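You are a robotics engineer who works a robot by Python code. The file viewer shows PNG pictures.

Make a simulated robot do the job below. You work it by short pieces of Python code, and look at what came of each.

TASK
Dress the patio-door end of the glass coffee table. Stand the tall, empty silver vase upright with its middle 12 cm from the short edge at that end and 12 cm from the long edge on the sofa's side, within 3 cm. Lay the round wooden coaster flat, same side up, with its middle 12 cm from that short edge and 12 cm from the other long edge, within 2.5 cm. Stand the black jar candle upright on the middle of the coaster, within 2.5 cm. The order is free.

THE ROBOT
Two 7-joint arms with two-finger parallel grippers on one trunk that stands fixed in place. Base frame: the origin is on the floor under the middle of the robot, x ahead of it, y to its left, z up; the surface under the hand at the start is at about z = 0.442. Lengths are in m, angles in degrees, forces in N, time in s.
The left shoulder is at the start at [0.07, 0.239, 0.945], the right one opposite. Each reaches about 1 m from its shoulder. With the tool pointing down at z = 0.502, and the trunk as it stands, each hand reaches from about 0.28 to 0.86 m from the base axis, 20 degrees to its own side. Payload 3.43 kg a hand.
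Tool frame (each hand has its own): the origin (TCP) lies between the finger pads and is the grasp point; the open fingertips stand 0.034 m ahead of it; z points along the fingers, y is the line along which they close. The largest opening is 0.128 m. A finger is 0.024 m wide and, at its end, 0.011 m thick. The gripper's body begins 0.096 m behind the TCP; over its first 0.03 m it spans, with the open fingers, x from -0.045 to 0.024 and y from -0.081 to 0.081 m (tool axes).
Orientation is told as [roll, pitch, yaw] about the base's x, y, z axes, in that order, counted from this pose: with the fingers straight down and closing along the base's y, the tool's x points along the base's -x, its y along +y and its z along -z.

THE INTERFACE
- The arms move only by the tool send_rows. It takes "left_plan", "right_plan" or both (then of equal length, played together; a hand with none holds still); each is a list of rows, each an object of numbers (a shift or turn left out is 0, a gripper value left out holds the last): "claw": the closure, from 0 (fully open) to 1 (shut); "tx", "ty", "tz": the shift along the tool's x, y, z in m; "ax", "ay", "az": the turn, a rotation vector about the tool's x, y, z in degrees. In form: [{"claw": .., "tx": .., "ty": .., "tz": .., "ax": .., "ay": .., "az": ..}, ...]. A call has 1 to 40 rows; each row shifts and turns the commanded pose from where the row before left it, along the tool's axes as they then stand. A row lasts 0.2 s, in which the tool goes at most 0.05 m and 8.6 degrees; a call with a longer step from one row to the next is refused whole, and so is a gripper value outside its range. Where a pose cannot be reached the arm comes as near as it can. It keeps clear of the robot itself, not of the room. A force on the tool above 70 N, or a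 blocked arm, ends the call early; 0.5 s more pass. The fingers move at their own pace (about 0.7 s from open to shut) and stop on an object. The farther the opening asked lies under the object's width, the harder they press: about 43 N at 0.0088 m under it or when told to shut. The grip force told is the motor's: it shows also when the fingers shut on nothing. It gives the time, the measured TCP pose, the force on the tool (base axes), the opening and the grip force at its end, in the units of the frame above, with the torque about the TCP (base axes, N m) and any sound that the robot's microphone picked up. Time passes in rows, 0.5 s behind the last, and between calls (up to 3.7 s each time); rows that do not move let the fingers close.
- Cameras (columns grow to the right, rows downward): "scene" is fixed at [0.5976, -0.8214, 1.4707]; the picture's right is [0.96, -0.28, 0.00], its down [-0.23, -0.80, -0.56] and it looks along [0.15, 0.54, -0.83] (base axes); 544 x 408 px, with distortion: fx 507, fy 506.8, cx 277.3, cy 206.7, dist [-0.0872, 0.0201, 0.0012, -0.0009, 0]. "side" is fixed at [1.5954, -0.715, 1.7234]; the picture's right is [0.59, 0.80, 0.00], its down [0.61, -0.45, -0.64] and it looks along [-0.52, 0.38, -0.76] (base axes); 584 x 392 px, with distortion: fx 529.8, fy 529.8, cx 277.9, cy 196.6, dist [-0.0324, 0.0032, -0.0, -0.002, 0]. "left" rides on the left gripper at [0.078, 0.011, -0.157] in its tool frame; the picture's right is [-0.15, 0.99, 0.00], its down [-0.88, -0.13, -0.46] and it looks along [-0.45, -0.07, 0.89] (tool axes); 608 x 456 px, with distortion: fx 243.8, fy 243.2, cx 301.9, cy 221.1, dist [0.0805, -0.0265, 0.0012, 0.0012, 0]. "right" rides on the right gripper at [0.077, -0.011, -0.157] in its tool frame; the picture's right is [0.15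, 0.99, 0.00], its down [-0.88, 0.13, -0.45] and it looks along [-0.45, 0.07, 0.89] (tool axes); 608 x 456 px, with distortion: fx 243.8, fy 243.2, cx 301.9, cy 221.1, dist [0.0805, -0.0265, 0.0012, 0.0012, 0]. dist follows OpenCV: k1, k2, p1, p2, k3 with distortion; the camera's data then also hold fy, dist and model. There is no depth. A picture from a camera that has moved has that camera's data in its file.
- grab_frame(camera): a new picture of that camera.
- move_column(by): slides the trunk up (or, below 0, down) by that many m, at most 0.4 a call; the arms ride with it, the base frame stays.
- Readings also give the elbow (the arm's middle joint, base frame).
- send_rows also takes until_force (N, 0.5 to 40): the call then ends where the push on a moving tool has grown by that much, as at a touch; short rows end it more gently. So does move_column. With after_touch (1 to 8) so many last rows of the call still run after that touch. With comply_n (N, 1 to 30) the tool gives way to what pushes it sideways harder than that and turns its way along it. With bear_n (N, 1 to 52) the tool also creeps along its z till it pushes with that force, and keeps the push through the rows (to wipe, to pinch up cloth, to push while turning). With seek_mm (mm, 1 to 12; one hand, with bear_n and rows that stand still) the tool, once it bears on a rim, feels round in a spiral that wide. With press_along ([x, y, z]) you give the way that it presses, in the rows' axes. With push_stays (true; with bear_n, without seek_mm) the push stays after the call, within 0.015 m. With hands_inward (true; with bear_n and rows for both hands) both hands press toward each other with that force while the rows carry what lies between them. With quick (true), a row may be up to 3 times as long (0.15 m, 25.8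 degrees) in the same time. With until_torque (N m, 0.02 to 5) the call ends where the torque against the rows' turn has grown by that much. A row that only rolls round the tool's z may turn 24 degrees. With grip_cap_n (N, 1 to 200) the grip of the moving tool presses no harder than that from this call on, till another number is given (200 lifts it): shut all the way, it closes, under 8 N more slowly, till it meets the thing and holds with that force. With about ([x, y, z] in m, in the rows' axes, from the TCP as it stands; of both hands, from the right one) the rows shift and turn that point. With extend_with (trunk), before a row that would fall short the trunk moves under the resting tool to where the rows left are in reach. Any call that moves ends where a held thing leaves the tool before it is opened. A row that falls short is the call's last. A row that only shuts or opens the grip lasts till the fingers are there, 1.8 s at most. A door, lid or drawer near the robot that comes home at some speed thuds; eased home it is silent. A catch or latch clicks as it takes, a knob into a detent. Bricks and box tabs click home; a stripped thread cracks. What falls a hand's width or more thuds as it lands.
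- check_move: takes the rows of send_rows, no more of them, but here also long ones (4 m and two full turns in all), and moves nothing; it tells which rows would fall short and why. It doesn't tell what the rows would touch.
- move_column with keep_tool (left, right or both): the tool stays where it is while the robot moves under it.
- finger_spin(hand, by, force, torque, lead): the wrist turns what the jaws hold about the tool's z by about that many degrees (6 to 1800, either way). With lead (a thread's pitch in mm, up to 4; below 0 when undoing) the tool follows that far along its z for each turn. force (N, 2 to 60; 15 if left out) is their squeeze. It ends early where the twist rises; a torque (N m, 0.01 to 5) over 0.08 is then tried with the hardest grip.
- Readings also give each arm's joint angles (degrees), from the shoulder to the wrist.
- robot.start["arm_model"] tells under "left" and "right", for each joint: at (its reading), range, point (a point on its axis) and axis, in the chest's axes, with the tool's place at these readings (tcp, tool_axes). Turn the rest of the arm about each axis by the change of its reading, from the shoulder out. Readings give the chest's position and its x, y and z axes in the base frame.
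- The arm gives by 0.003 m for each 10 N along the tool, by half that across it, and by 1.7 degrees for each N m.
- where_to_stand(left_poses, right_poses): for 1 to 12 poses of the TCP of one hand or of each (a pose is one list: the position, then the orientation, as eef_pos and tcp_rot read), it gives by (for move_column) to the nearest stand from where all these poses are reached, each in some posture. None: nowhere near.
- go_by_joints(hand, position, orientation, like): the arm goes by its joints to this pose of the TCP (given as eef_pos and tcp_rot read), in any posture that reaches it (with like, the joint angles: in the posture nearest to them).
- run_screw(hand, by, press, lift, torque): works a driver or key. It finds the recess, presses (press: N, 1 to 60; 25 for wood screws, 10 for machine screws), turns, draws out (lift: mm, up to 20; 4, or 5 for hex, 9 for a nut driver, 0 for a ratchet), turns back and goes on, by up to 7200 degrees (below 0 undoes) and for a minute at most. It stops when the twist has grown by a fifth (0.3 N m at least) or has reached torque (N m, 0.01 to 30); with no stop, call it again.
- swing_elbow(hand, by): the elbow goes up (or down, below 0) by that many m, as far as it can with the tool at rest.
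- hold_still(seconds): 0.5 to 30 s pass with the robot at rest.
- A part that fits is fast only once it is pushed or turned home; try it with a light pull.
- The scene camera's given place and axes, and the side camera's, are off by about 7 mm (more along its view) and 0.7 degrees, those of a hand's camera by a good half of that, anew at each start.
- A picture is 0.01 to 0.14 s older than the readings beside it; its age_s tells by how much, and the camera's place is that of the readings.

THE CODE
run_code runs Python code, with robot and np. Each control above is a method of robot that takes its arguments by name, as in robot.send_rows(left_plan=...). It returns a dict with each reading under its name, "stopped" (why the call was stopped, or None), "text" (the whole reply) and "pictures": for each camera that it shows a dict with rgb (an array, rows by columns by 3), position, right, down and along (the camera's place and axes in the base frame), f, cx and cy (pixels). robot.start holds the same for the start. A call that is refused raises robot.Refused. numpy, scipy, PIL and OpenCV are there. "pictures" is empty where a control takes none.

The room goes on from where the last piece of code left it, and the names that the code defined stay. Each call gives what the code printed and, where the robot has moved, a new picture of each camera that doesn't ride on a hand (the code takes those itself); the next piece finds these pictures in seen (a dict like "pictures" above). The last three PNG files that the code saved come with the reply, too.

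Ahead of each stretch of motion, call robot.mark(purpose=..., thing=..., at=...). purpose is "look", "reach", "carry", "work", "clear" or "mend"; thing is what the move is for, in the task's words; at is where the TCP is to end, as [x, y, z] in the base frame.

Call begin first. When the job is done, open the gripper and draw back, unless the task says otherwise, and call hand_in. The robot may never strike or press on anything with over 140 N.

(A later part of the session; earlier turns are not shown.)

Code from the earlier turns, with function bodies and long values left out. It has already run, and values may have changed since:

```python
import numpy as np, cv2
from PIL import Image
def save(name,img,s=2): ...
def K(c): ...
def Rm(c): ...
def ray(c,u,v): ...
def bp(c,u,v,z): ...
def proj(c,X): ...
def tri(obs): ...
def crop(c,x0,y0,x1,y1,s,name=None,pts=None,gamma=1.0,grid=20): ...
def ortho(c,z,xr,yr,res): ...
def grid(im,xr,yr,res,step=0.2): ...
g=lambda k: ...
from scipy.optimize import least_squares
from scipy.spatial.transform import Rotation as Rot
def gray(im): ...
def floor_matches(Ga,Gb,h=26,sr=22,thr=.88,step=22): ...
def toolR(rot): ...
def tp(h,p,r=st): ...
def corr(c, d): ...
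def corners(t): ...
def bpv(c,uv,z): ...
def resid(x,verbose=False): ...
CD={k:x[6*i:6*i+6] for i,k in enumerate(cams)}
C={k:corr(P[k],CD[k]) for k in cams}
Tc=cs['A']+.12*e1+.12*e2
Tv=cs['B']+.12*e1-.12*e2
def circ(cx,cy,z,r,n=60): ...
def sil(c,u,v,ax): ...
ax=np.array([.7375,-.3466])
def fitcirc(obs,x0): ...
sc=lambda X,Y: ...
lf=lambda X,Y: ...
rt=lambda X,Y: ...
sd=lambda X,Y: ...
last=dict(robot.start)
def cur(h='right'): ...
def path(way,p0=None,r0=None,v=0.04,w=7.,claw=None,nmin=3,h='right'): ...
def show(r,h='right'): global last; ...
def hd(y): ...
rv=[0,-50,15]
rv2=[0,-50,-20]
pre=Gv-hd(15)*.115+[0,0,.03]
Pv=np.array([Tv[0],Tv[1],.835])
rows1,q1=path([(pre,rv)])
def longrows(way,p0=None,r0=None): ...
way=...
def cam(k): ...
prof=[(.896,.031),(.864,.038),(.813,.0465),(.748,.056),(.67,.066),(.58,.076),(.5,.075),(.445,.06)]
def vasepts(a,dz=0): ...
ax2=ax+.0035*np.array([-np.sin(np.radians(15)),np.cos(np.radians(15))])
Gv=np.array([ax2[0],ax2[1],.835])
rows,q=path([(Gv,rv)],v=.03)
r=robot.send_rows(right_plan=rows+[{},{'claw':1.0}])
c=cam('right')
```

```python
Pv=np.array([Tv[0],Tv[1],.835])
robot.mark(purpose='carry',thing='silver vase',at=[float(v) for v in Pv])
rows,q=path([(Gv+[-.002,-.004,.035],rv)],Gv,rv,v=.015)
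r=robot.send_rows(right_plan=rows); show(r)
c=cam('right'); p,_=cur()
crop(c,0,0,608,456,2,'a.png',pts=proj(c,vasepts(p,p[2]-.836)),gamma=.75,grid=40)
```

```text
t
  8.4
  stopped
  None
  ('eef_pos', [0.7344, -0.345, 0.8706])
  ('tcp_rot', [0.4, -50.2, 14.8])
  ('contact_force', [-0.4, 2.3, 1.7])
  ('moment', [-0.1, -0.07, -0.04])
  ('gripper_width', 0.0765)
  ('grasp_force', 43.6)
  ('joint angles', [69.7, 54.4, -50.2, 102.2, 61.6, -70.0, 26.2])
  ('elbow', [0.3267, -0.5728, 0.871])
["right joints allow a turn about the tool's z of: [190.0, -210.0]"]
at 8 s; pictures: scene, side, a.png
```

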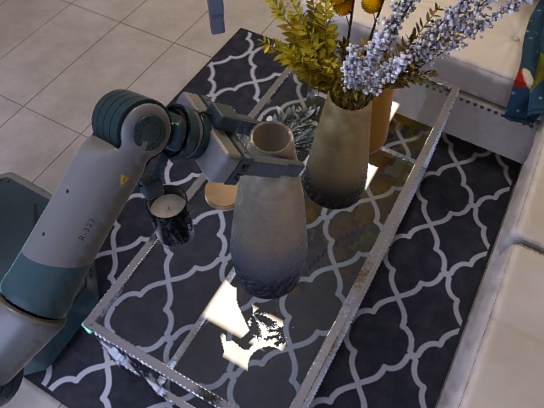

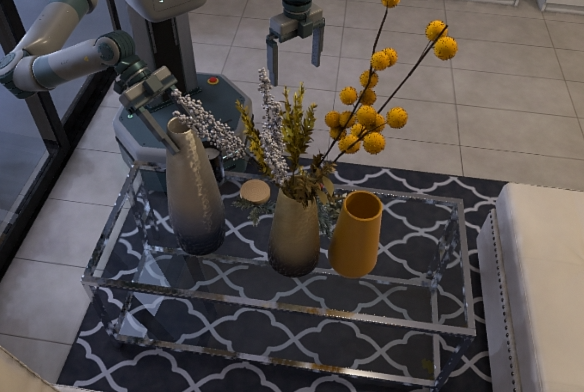

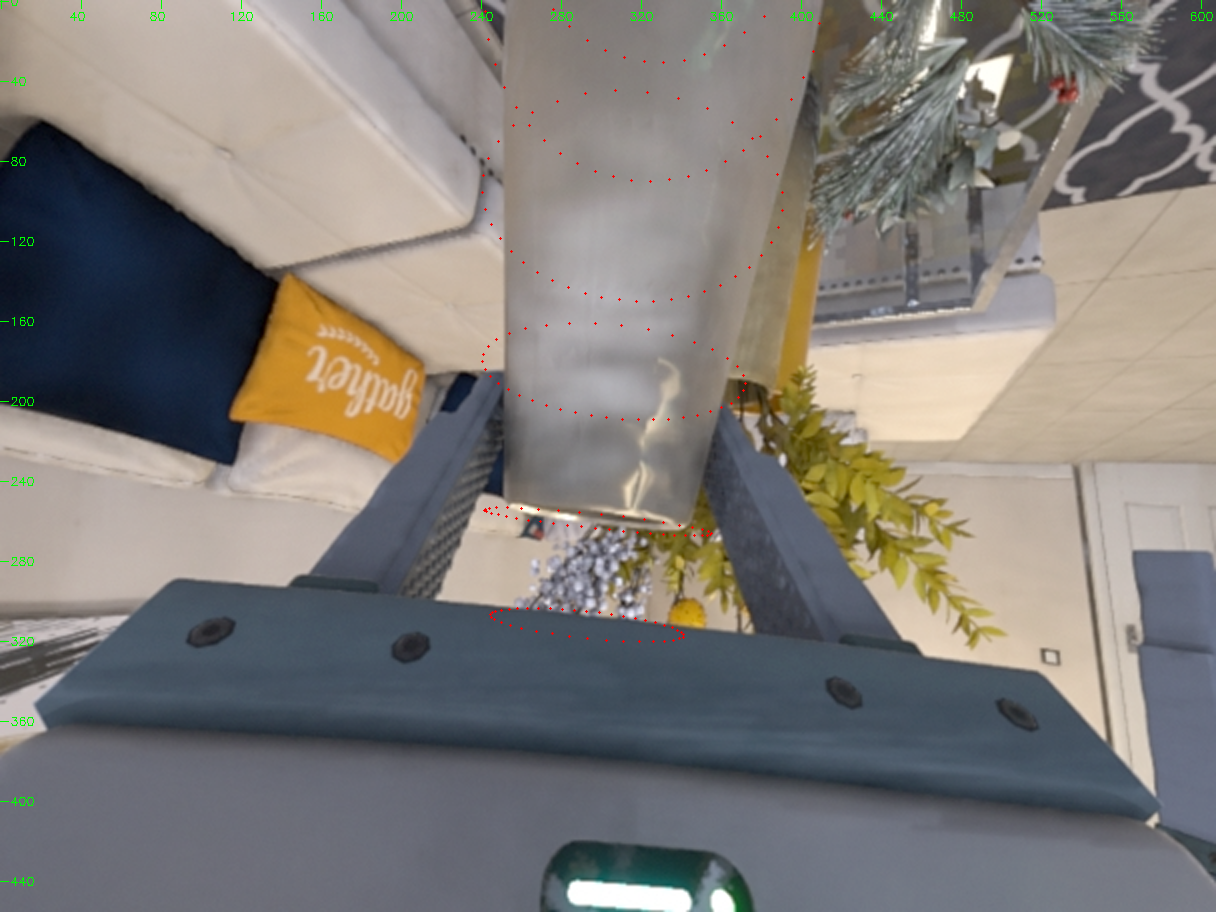

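```python
print(r['text'])
r=robot.hold_still(seconds=0.5); show(r)
cS,cD=cam('scene'),cam('side')
pts=vasepts(ax)
im=np.concatenate([np.concatenate([crop(C['scene'],215,110,325,315,4,pts=proj(cS,pts),gamma=.7),crop(cS,215,110,325,315,4,pts=proj(cS,pts),gamma=.7)],1),
np.concatenate([crop(C['side'],140,105,250,270,4,pts=proj(cD,pts),gamma=.7),crop(cD,140,105,250,270,4,pts=proj(cD,pts),gamma=.7)],1)],0)
Image.fromarray(im).save('a.png')
```

```text
time: 8.4
left_eef_pos: [0.7157, 0.0063, 0.907]
left_tcp_rot: [0.4, -0.5, 0.0]
left_contact_force: [0.0, -0.2, -0.3]
left_moment: [-0.01, -0.01, 0.02]
left_gripper_width: 0.1281
left_grasp_force: 0.0
left_joint angles: [95.7, -0.7, -63.5, 45.8, 75.4, -113.5, 45.1]
left_elbow: [0.4963, 0.2069, 1.0009]
right_eef_pos: [0.7344, -0.345, 0.8706]
right_tcp_rot: [0.4, -50.2, 14.8]
right_contact_force: [-0.4, 2.3, 1.7]
right_moment: [-0.1, -0.07, -0.04]
right_gripper_width: 0.0765
right_grasp_force: 43.6
right_joint angles: [69.7, 54.4, -50.2, 102.2, 61.6, -70.0, 26.2]
right_elbow: [0.3267, -0.5728, 0.871]
right joints allow a turn about the tool's z of: [190.0, -210.0]
trunk travel left (down, up): [-0.425, 0.515]
chest position: [-0.0203, -0.0021, 0.9473]
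chest axes: [[0.9998, 0.0, 0.0213], [-0.0001, 1.0, 0.0012], [-0.0213, -0.0012, 0.9998]]
t
  8.9
  stopped
  None
  ('eef_pos', [0.7343, -0.3452, 0.8706])
  ('tcp_rot', [0.4, -50.2, 14.8])
  ('contact_force', [-0.2, 1.9, 1.9])
  ('moment', [-0.08, -0.09, -0.04])
  ('gripper_width', 0.0765)
  ('grasp_force', 42.4)
  ('joint angles', [69.6, 54.5, -50.1, 102.2, 61.7, -70.0, 26.2])
  ('elbow', [0.3267, -0.5728, 0.871])
[]
at 9 s; pictures: scene, side, a.png
```

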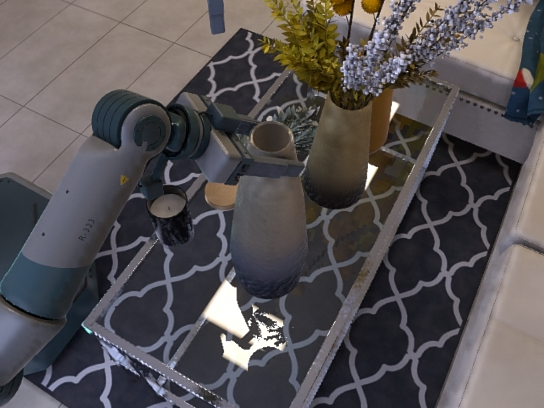

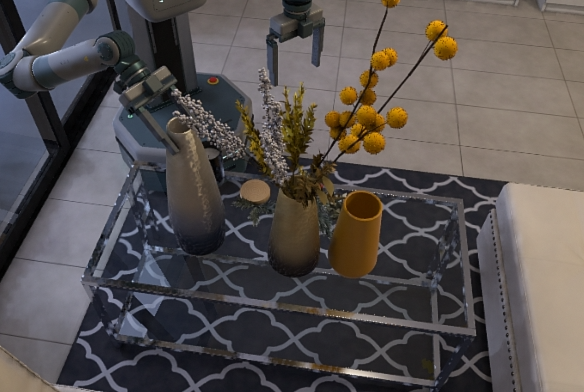

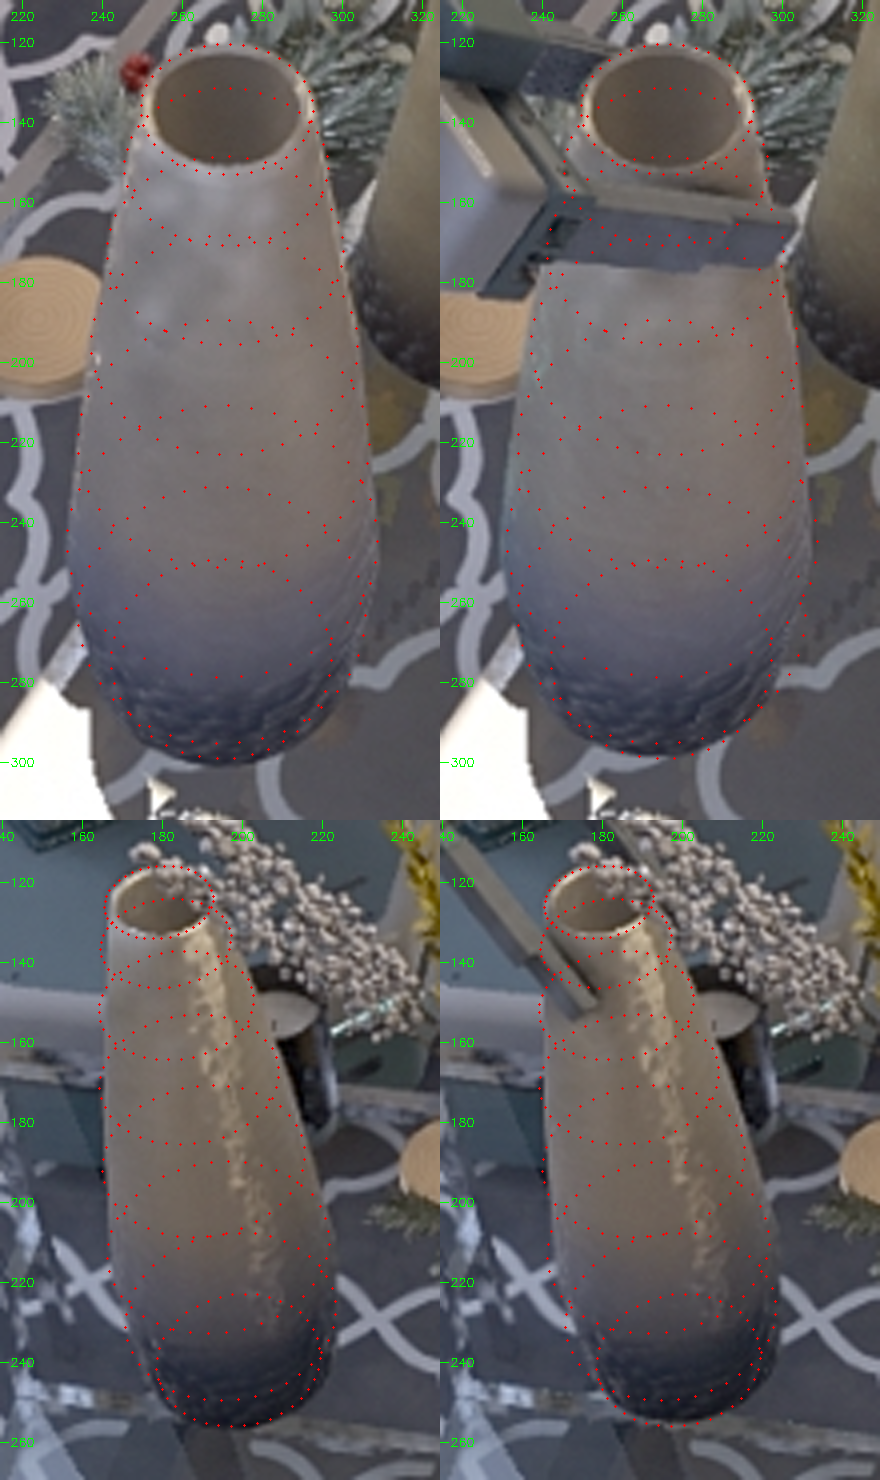

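```python
def nudge(d,n=3,claw=None,**kw):
    p,rr=cur(); t=toolR(rr).T@np.array(d,float)/n
    rows=[{'tx':float(t[0]),'ty':float(t[1]),'tz':float(t[2])} for _ in range(n)]
    if claw is not None: rows[0]['claw']=claw
    r=robot.send_rows(right_plan=rows,**kw); return r
def brief(r):
    global last
    last=r; print(r['time'],r['stopped'],r['right_eef_pos'],r['right_tcp_rot'],'F',r['right_contact_force'],'M',r['right_moment'],'w',r['right_gripper_width'],r['right_grasp_force'],[l for l in r['text'].split('\n') if 'sound' in l.lower() or 'hear' in l.lower()])
robot.mark(purpose='mend',thing='silver vase',at=[0.734,-0.343,0.879])
brief(nudge([0,.002,.004],4))
brief(nudge([0,0,.004],4))
c=cam('right'); p,_=cur()
crop(c,180,100,440,340,4,'a.png',pts=proj(c,vasepts(p,0)),gamma=.75,grid=40)
```

```text
9.8 None [0.7347, -0.3445, 0.8713] [0.4, -50.1, 15.0] F [-0.9, 0.8, -4.2] M [-0.03, 0.03, 0.03] w 0.0765 43.1 []
10.8 None [0.7375, -0.3447, 0.8719] [0.5, -49.8, 14.8] F [-0.1, 0.3, -16.5] M [0.08, 0.19, 0.04] w 0.0765 42.6 []
at 11 s; pictures: scene, side, a.png
```

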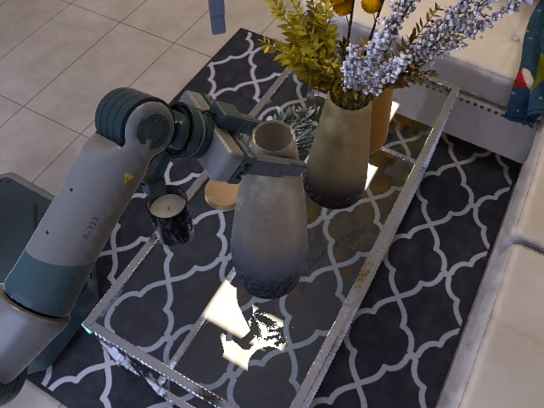

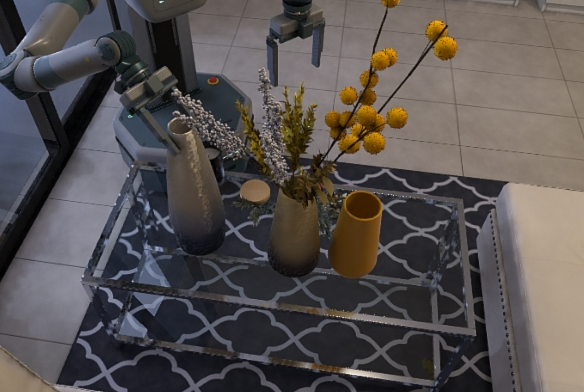

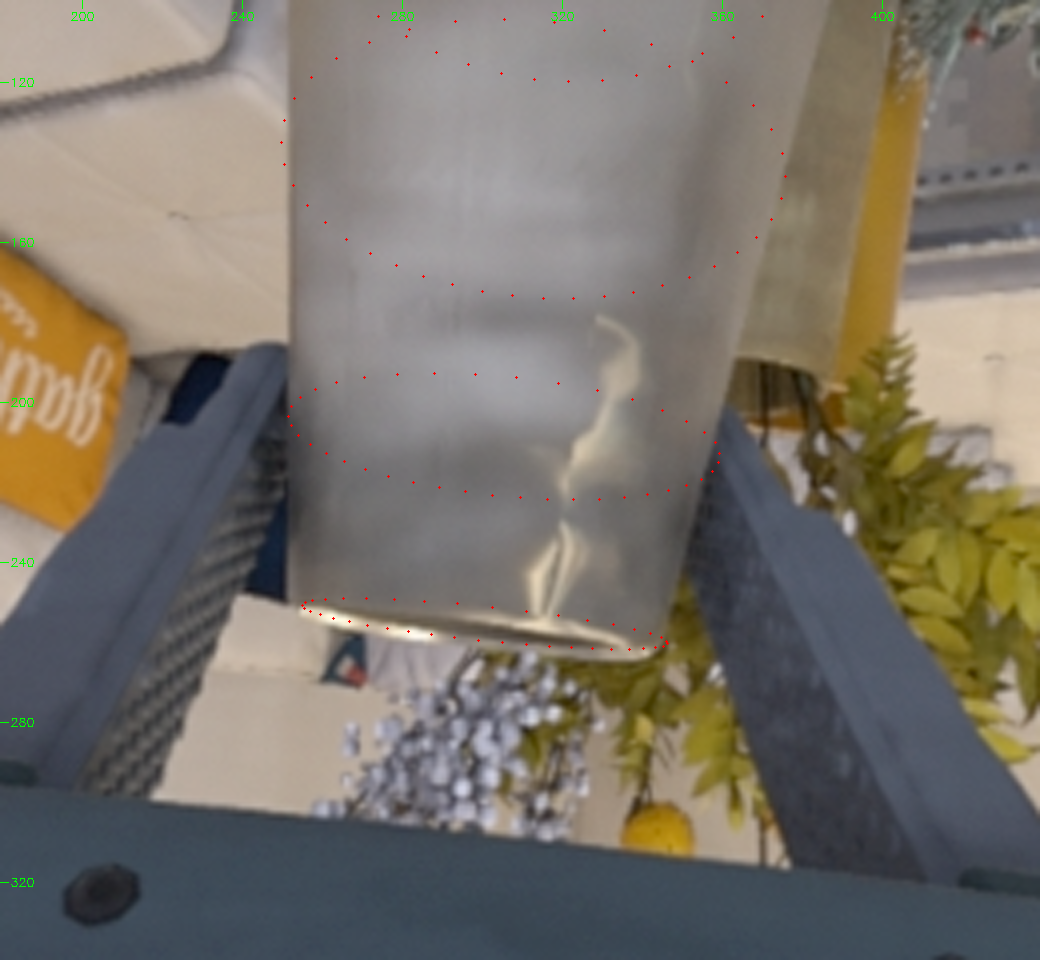

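```python
def pinch(a,phi,depth=.018,dz=0):
    u=hd(phi); rad=.0273+.19*depth
    return np.array([a[0],a[1],.896-depth+dz])+u*rad,[-11,0,phi+90]
p0,r0=cur()
a_now=np.array([.734,-.343])
for phi in (-60,-45,-30,-15):
    g,rg=pinch(a_now,phi); zt=toolR(rg)[:,2]
    for dphi in (0,-10):
        g2,rg2=pinch(Tv,phi+dphi); zt2=toolR(rg2)[:,2]
        way=[(p0+[0,0,.05],[0,-35,20]),(g-zt*.075,rg),(g,rg),(g+[0,0,.025],rg),(g2+[0,0,.025],rg2),(g2,rg2),(g2-zt2*.075,rg2)]
        print(phi,dphi,robot.check_move(right_plan=longrows(way))['text'])
```

```text
-60 0 every row is in reach
-60 -10 every row is in reach
-45 0 every row is in reach
-45 -10 every row is in reach
-30 0 every row is in reach
-30 -10 every row is in reach
-15 0 every row is in reach
-15 -10 every row is in reach
at 11 s; pictures: scene, side
```

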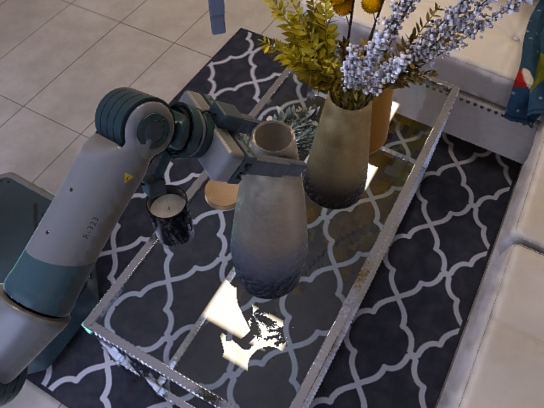

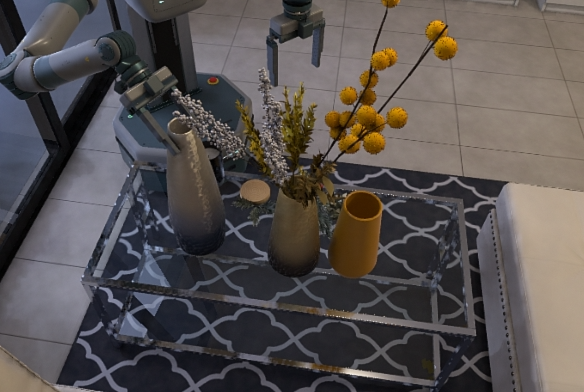

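```python
phi=-45
g,rg=pinch(a_now,phi); zt=toolR(rg)[:,2]
pc=np.array([.7346,-.3445,.871]); rc=[0.3,-50.1,14.9]
t=toolR(rc).T@np.array([0,0,-.0065])/2
rowsA=[{'tx':float(t[0]),'ty':float(t[1]),'tz':float(t[2])}]*2+[{},{'claw':0.15}]
prep=g-zt*.072
rowsB,q=path([(pc+[-.006,-.002,.068],[0,-36,18]),(prep,rg)],pc,rc,v=.03)
def fingerpts(p,rr,wd):
    Rr=toolR(rr); pts=[[sx,sy*(wd/2+t),z] for sx in(-.012,0,.012) for sy in(-1,1) for t in (0,.015) for z in np.linspace(-.09,.034,12)]
    pts+=[[xx,yy,-.096] for xx in np.linspace(-.045,.024,4) for yy in np.linspace(-.081,.081,9)]
    return p+np.array(pts)@Rr.T
zs=np.array([z for z,_ in prof])[::-1]; rs=np.array([r_ for _,r_ in prof])[::-1]
def vclear(pts,a):
    d=np.linalg.norm(pts[:,:2]-a[:2],axis=1)-np.interp(pts[:,2],zs,rs); dz=pts[:,2]-.896
    return np.where(dz>0,np.hypot(np.maximum(d,0),dz),d).min()
for i,qq in enumerate(q): print(i,qq.round(3),round(vclear(fingerpts(qq[:3],qq[3:],.109),a_now),3),round(fingerpts(qq[:3],qq[3:],.109)[:,2].min(),3),round(fingerpts(qq[:3],qq[3:],.034)[:,2].min(),3))
```

```text
0 [  0.735  -0.344   0.871   0.3   -50.1    14.9  ] 0.013 0.84 0.84
1 [  0.733  -0.345   0.884   0.292 -48.048  15.134] 0.015 0.852 0.852
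2 [  0.731  -0.345   0.911   0.227 -43.678  15.91 ] 0.019 0.877 0.878
3 [  0.729  -0.346   0.936   0.068 -37.957  17.395] 0.023 0.902 0.902
4 [  0.729  -0.347   0.941  -0.239 -32.385  19.31 ] 0.023 0.906 0.906
5 [  0.729  -0.348   0.943  -1.007 -26.877  21.899] 0.023 0.907 0.907
6 [  0.731  -0.349   0.945  -2.224 -21.434  25.163] 0.021 0.907 0.908
7 [  0.733  -0.351   0.947  -3.847 -16.066  29.074] 0.019 0.906 0.909
8 [  0.736  -0.352   0.948  -5.833 -10.781  33.603] 0.016 0.905 0.909
9 [ 0.74  -0.353  0.948 -8.141 -5.59  38.721] 0.013 0.904 0.909
10 [  0.744  -0.354   0.949 -10.057  -1.764  42.931] 0.01 0.903 0.909
11 [  0.746  -0.355   0.949 -11.      0.     45.   ] 0.009 0.902 0.909
at 11 s; pictures: none, as the robot has not moved
```

```python
robot.mark(purpose='mend',thing='silver vase',at=[float(v) for v in g])
rowsB[5]['claw']=1-.032/.128
r=robot.send_rows(right_plan=rowsA+rowsB); show(r)
c=cam('right'); cS,cD=cam('scene'),cam('side')
rim=np.r_[circ(*a_now,.896,.031),circ(*a_now,.896,.0262)]
crop(c,180,60,440,340,4,'a.png',pts=proj(c,rim),gamma=.75,grid=20)
Image.fromarray(np.concatenate([crop(cS,220,70,330,180,6,pts=proj(cS,rim),gamma=.7),crop(cD,125,60,235,170,6,pts=proj(cD,rim),gamma=.7)],1)).save('b.png')
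```

```text
t
  15.2
  stopped
  None
  ('eef_pos', [0.7479, -0.3536, 0.9502])
  ('tcp_rot', [-10.9, -0.1, 44.8])
  ('contact_force', [-0.3, 0.8, 0.1])
  ('moment', [0.03, -0.03, -0.01])
  ('gripper_width', 0.0325)
  ('grasp_force', 0.2)
  ('joint angles', [105.9, 30.8, -84.9, 55.5, 83.9, -105.8, -21.9])
  ('elbow', [0.438, -0.4325, 1.0502])
["right joints allow a turn about the tool's z of: [190.0, -150.0]"]
at 15 s; pictures: scene, side, a.png, b.png
```

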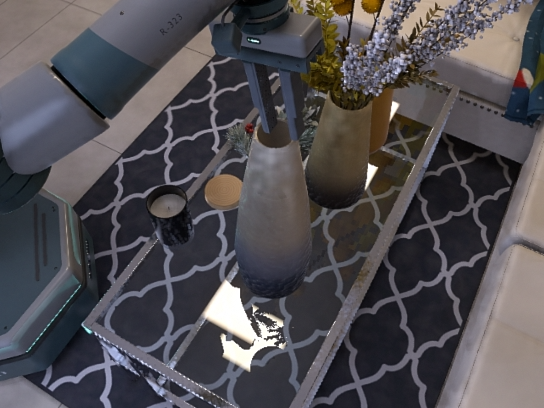

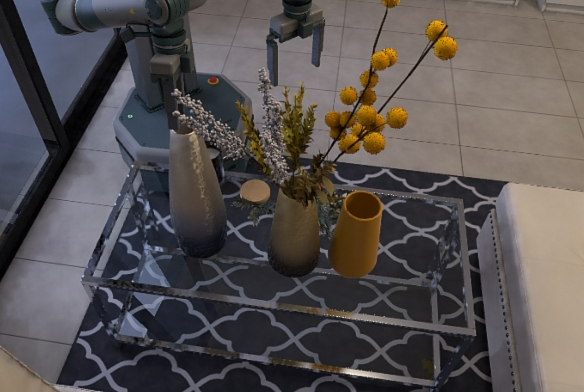

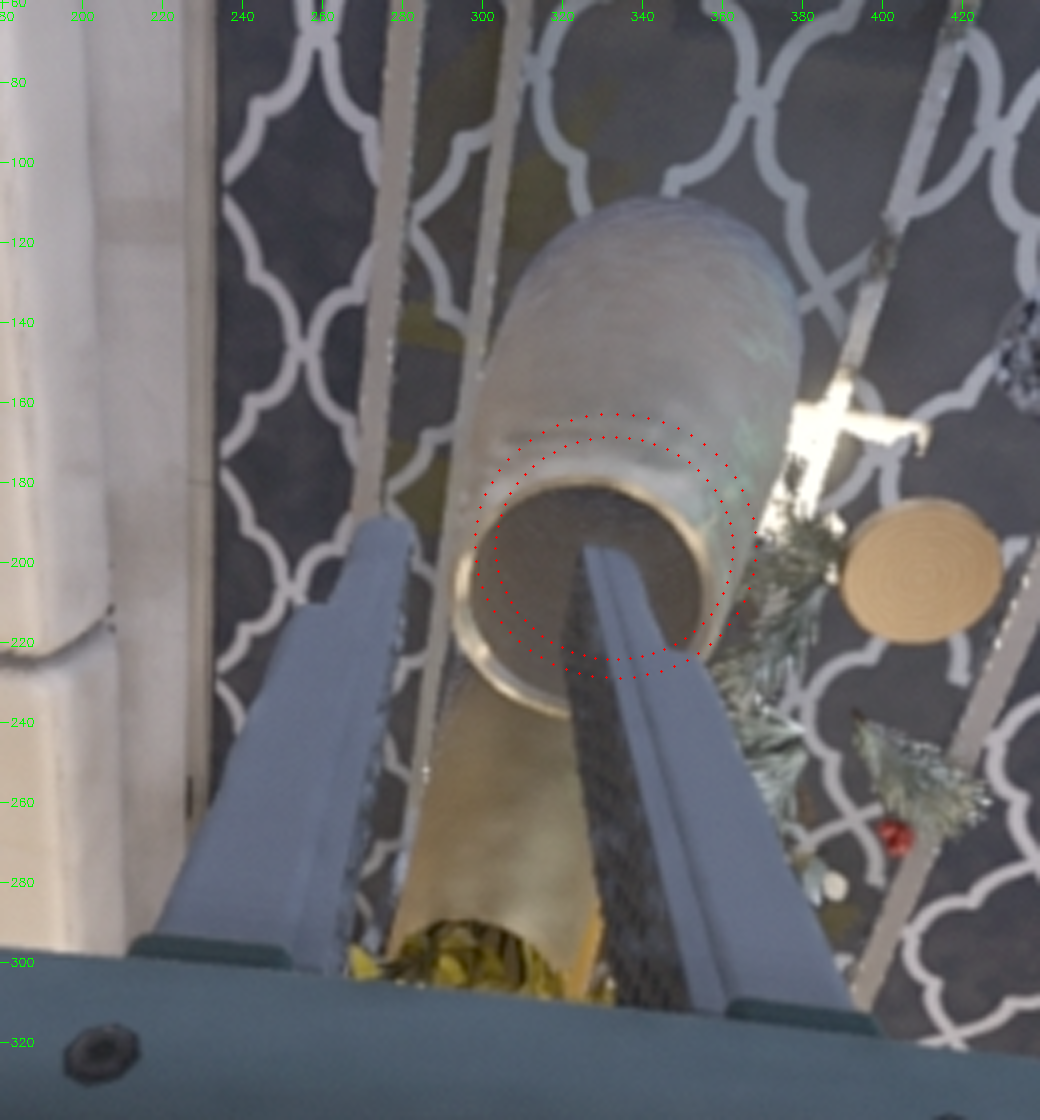

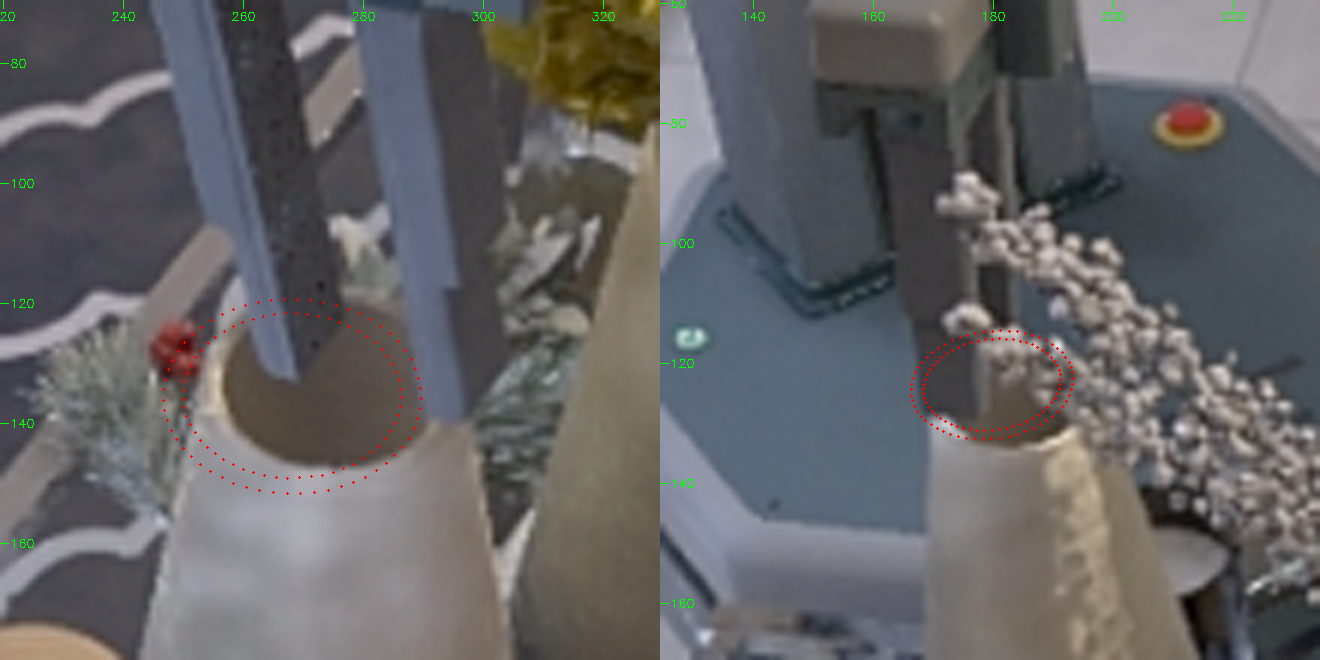

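```python
c1=cam('right'); cS1,cD1=cam('scene'),cam('side')
Image.fromarray(np.concatenate([crop(c,280,160,380,260,7,gamma=.75,grid=20),crop(c1,280,160,380,260,7,gamma=.75,grid=20)],1)).save('a.png')
Image.fromarray(np.concatenate([crop(cS,215,100,325,315,4,gamma=.7),crop(cS1,215,100,325,315,4,gamma=.7),crop(C['scene'],215,100,325,315,4,gamma=.7)],1)).save('b.png')
print(robot.grab_frame(camera='right')['text'])
```

```text
taken
at 15 s; pictures: a.png, b.png
```

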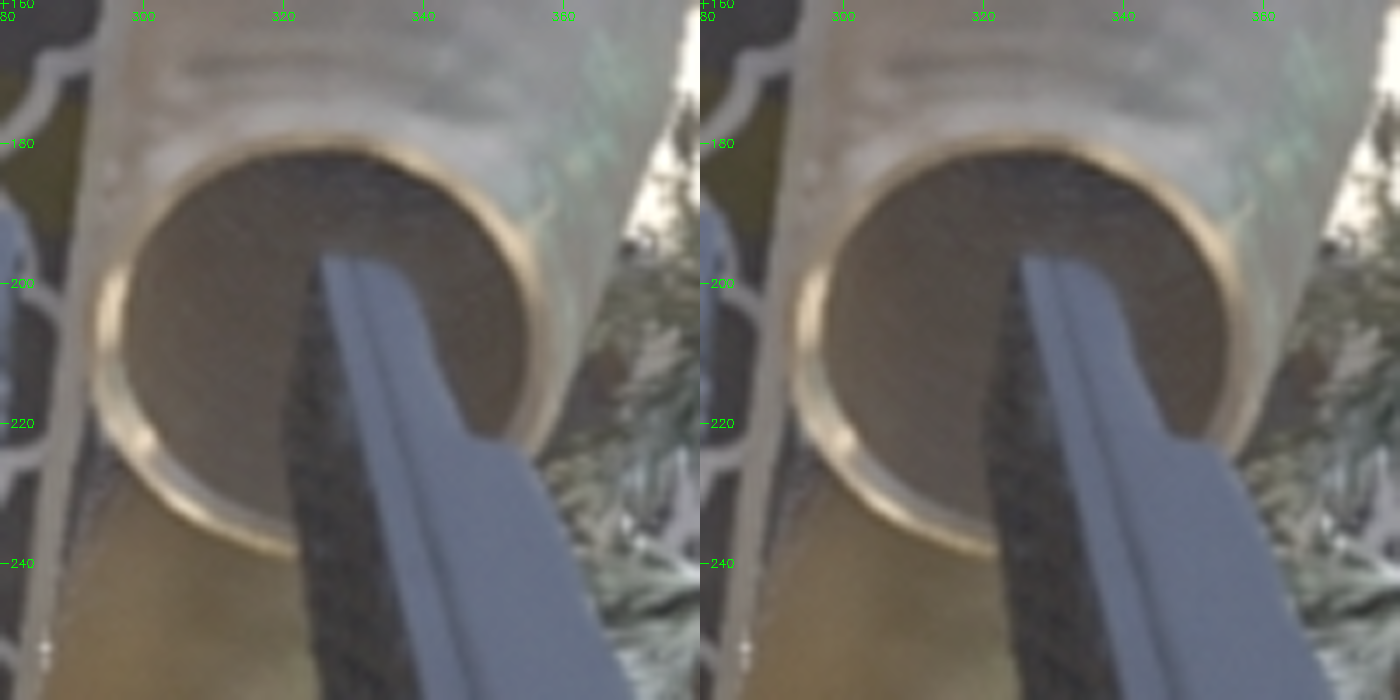

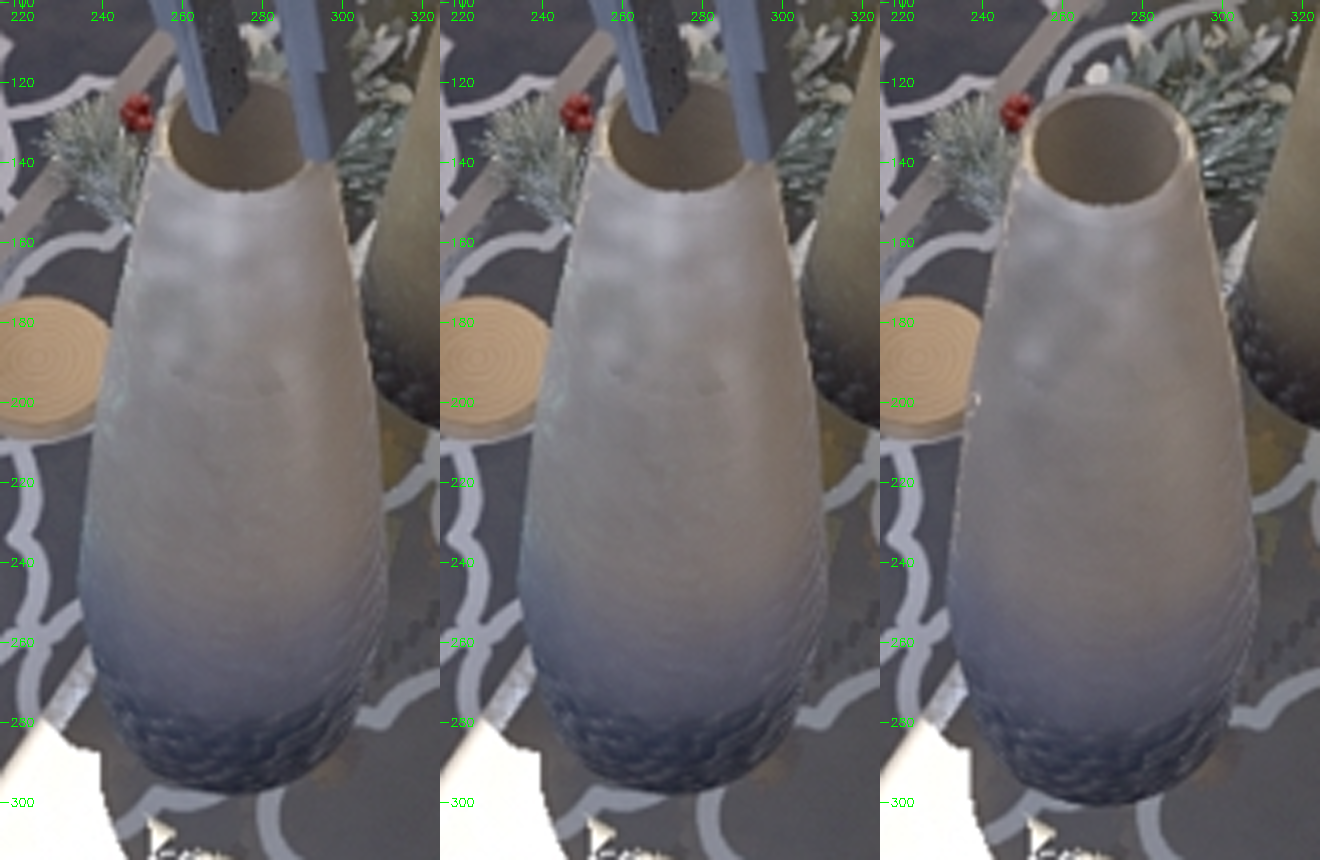

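```python
h=lambda X,Y:(c1,280+X/7-.5,160+Y/7-.5)
s_=lambda X,Y:(cS1,215+(X-440)/4-.5,100+Y/4-.5)
obs=[h(122,335),h(335,150),h(528,345),h(280,531),h(180,205),h(470,205),h(165,455)]
pts=np.array([bp(*o,.896)[:2] for o in obs])
s=least_squares(lambda p:np.linalg.norm(pts-p[:2],axis=1)-p[2],[.74,-.34,.026]); print(s.x,s.fun.round(4))
a_now=s.x[:2]
obs2=[s_(608,137),s_(685,191),s_(630,175),s_(735,175)]
print(fitcirc(obs+obs2,[.74,-.34,.896,.026]))
g,rg=pinch(a_now,phi); print(g, cur())
rim=np.r_[circ(*a_now,.896,.031),circ(*a_now,.896,s.x[2])]
crop(c1,260,140,400,280,7,'a.png',pts=proj(c1,rim),gamma=.75,grid=20)
```

```text
[ 0.74565284 -0.33694362  0.02701325] [-0.0003  0.0003 -0.0007  0.0006 -0.0001  0.0004 -0.0002]
(array([ 0.7476, -0.3349,  0.8891,  0.028 ]), np.float64(0.0011))
[ 0.76737516 -0.35866594  0.878     ] (array([ 0.7479, -0.3536,  0.9502]), array([-10.9,  -0.1,  44.8]))
at 15 s; pictures: a.png
```

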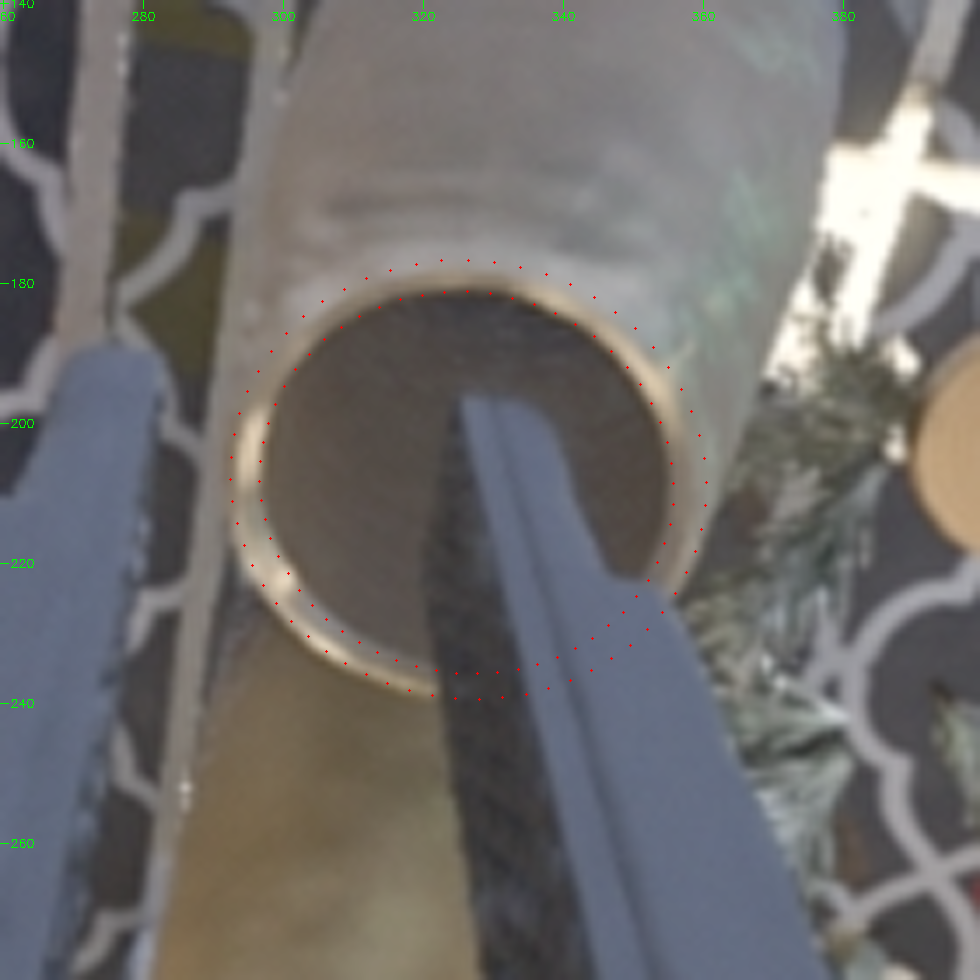

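```python
a_now=np.array([.7462,-.3365]); g,rg=pinch(a_now,phi); zt=toolR(rg)[:,2]
rows,q=path([(g-zt*.058,rg),(g,rg)],v=.012)
print([round(vclear(fingerpts(qq[:3],qq[3:],.032),a_now),3) for qq in q[:4]]); print(q[:5].round(4))
r=robot.send_rows(right_plan=rows,until_force=3); show(r)
c=cam('right'); crop(c,180,100,440,340,4,'a.png',pts=proj(c,rim),gamma=.75,grid=20)
```

```text
[np.float64(0.015), np.float64(0.012), np.float64(0.006), np.float64(-0.028)]
[[ 7.47900e-01 -3.53600e-01  9.50200e-01 -1.09000e+01 -1.00000e-01
   4.48000e+01]
 [ 7.50700e-01 -3.52700e-01  9.47500e-01 -1.09252e+01 -7.48000e-02
   4.48505e+01]
 [ 7.56500e-01 -3.51100e-01  9.41400e-01 -1.09769e+01 -2.31000e-02
   4.49537e+01]
 [ 7.60800e-01 -3.50400e-01  9.32500e-01 -1.10000e+01  0.00000e+00
   4.50000e+01]
 [ 7.63200e-01 -3.50600e-01  9.23000e-01 -1.10000e+01  0.00000e+00
   4.50000e+01]]
t
  18.8
  stopped
  None
  ('eef_pos', [0.7696, -0.3596, 0.8779])
  ('tcp_rot', [-11.0, -0.2, 45.4])
  ('contact_force', [0.4, 0.4, -0.4])
  ('moment', [0.02, 0.0, -0.01])
  ('gripper_width', 0.0325)
  ('grasp_force', 0.0)
  ('joint angles', [99.8, 31.3, -84.7, 55.5, 81.2, -100.2, -22.7])
  ('elbow', [0.4478, -0.4324, 1.0162])
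["right joints allow a turn about the tool's z of: [190.0, -150.0]"]
at 19 s; pictures: scene, side, a.png
```

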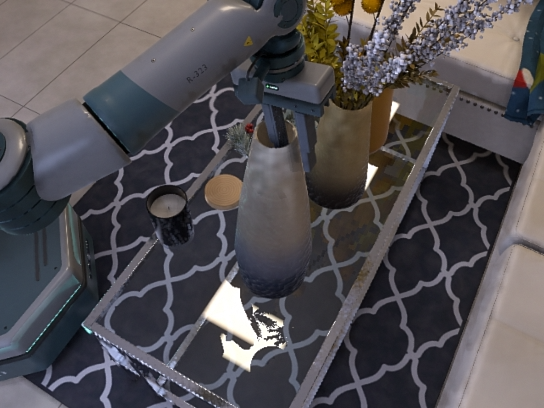

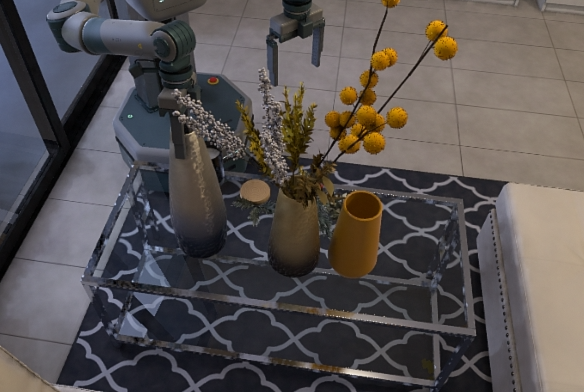

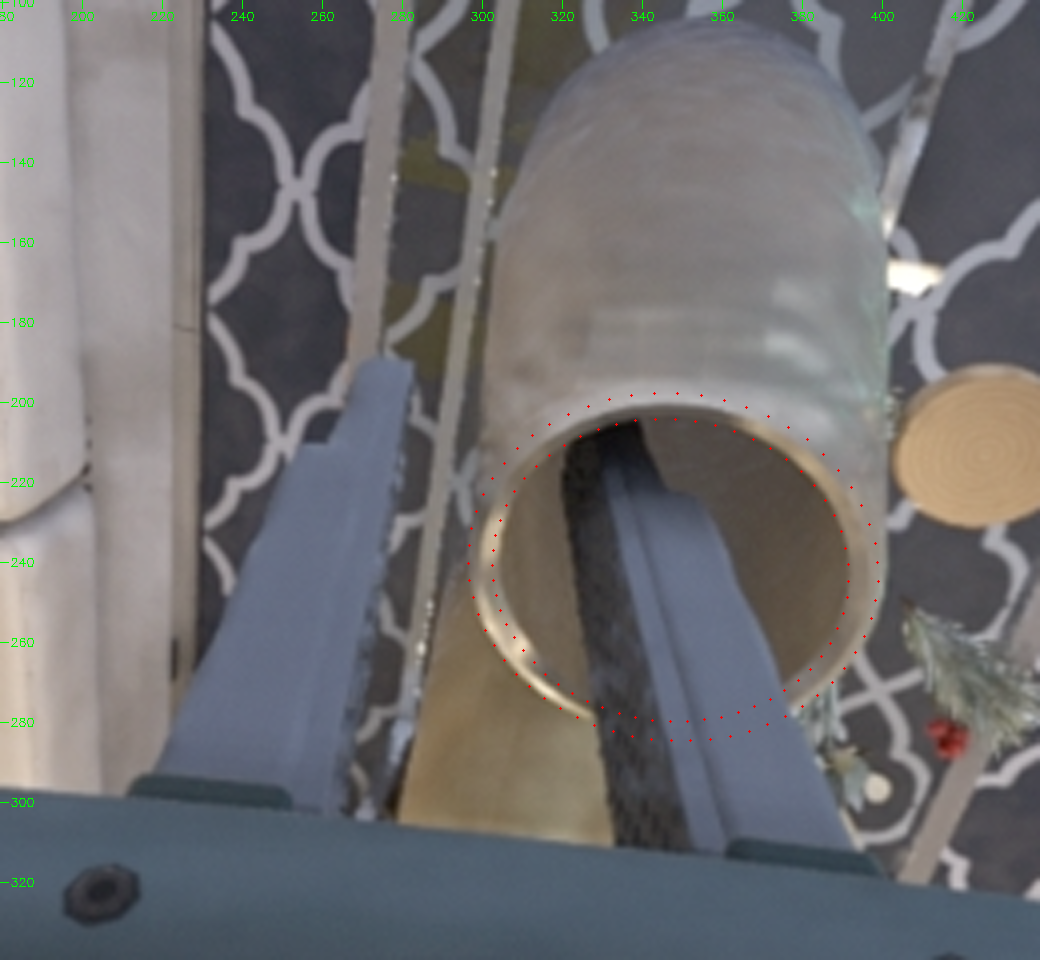

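```python
r=robot.send_rows(right_plan=[{'ty':.001,'claw':.88},{'claw':1.0},{}]); show(r)
cg=cam('right'); crop(cg,180,100,440,340,4,'a.png',pts=proj(cg,rim),gamma=.75,grid=20)
```

```text
t
  19.8
  stopped
  None
  ('eef_pos', [0.766, -0.3589, 0.8778])
  ('tcp_rot', [-10.3, 0.2, 45.6])
  ('contact_force', [-2.2, -2.0, 1.3])
  ('moment', [0.35, 0.45, 0.22])
  ('gripper_width', 0.0082)
  ('grasp_force', 42.7)
  ('joint angles', [99.8, 31.2, -84.7, 55.3, 81.5, -100.7, -23.1])
  ('elbow', [0.4478, -0.4324, 1.0162])
["right joints allow a turn about the tool's z of: [190.0, -150.0]"]
at 20 s; pictures: scene, side, a.png
```

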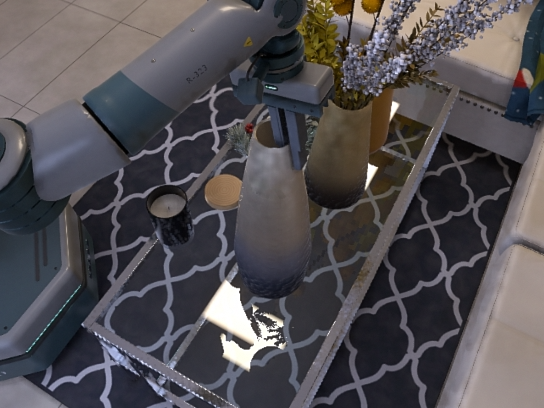

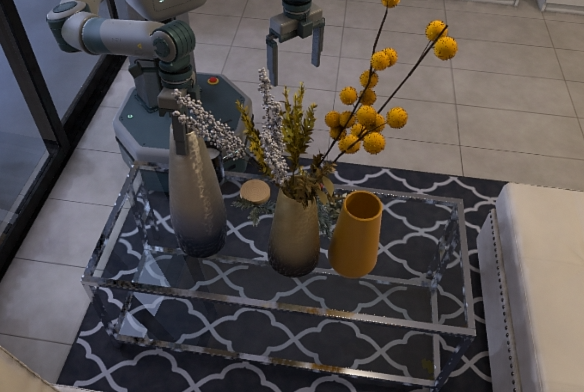

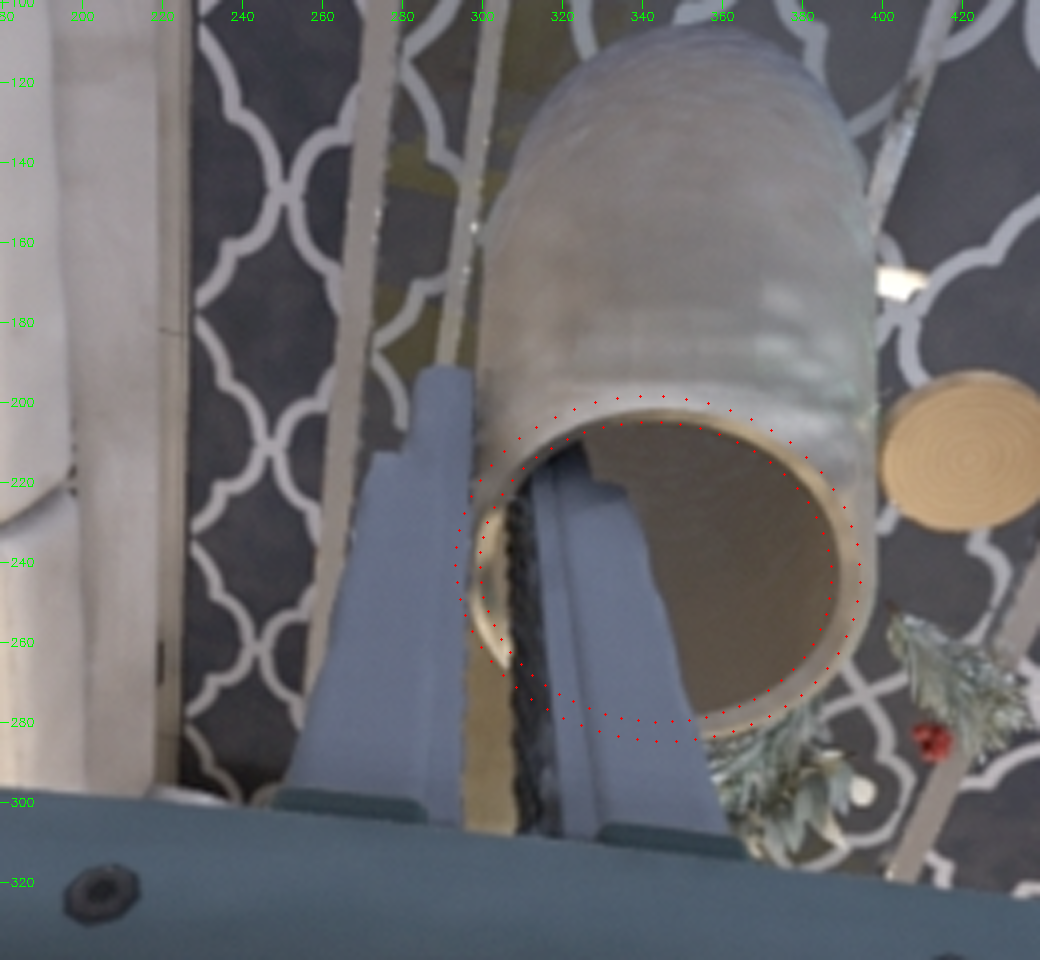

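```python
pc=np.array([.7675,-.3585,.878]); rc=[-11,0,45]
robot.mark(purpose='carry',thing='silver vase',at=[float(v) for v in pinch(Tv,-50)[0]])
p1=pc+[0,0,.024]; r1=[-9,0,45]
rows,q=path([(p1,r1)],pc,rc,v=.004)
print(len(rows))
r=robot.send_rows(right_plan=rows); show(r)
c=cam('right'); cS,cD=cam('scene'),cam('side')
p,_=cur(); dz=p[2]-.8778
Image.fromarray(np.concatenate([crop(cg,260,100,440,320,4,gamma=.75,grid=20),crop(c,260,100,440,320,4,gamma=.75,grid=20)],1)).save('a.png')
pts=vasepts(a_now,dz)
Image.fromarray(np.concatenate([crop(cS,215,100,325,315,4,pts=proj(cS,pts),gamma=.7),crop(cD,140,70,250,285,4,pts=proj(cD,pts),gamma=.7)],1)).save('b.png')
```

```text
9
t
  22.1
  stopped
  None
  ('eef_pos', [0.768, -0.3575, 0.9003])
  ('tcp_rot', [-9.2, 0.1, 45.4])
  ('contact_force', [0.0, -0.7, -17.3])
  ('moment', [-0.23, -0.25, 0.02])
  ('gripper_width', 0.0076)
  ('grasp_force', 43.3)
  ('joint angles', [102.6, 29.4, -86.0, 51.0, 83.7, -102.2, -25.2])
  ('elbow', [0.4504, -0.4207, 1.0282])
["right joints allow a turn about the tool's z of: [190.0, -150.0]"]
at 22 s; pictures: scene, side, a.png, b.png
```

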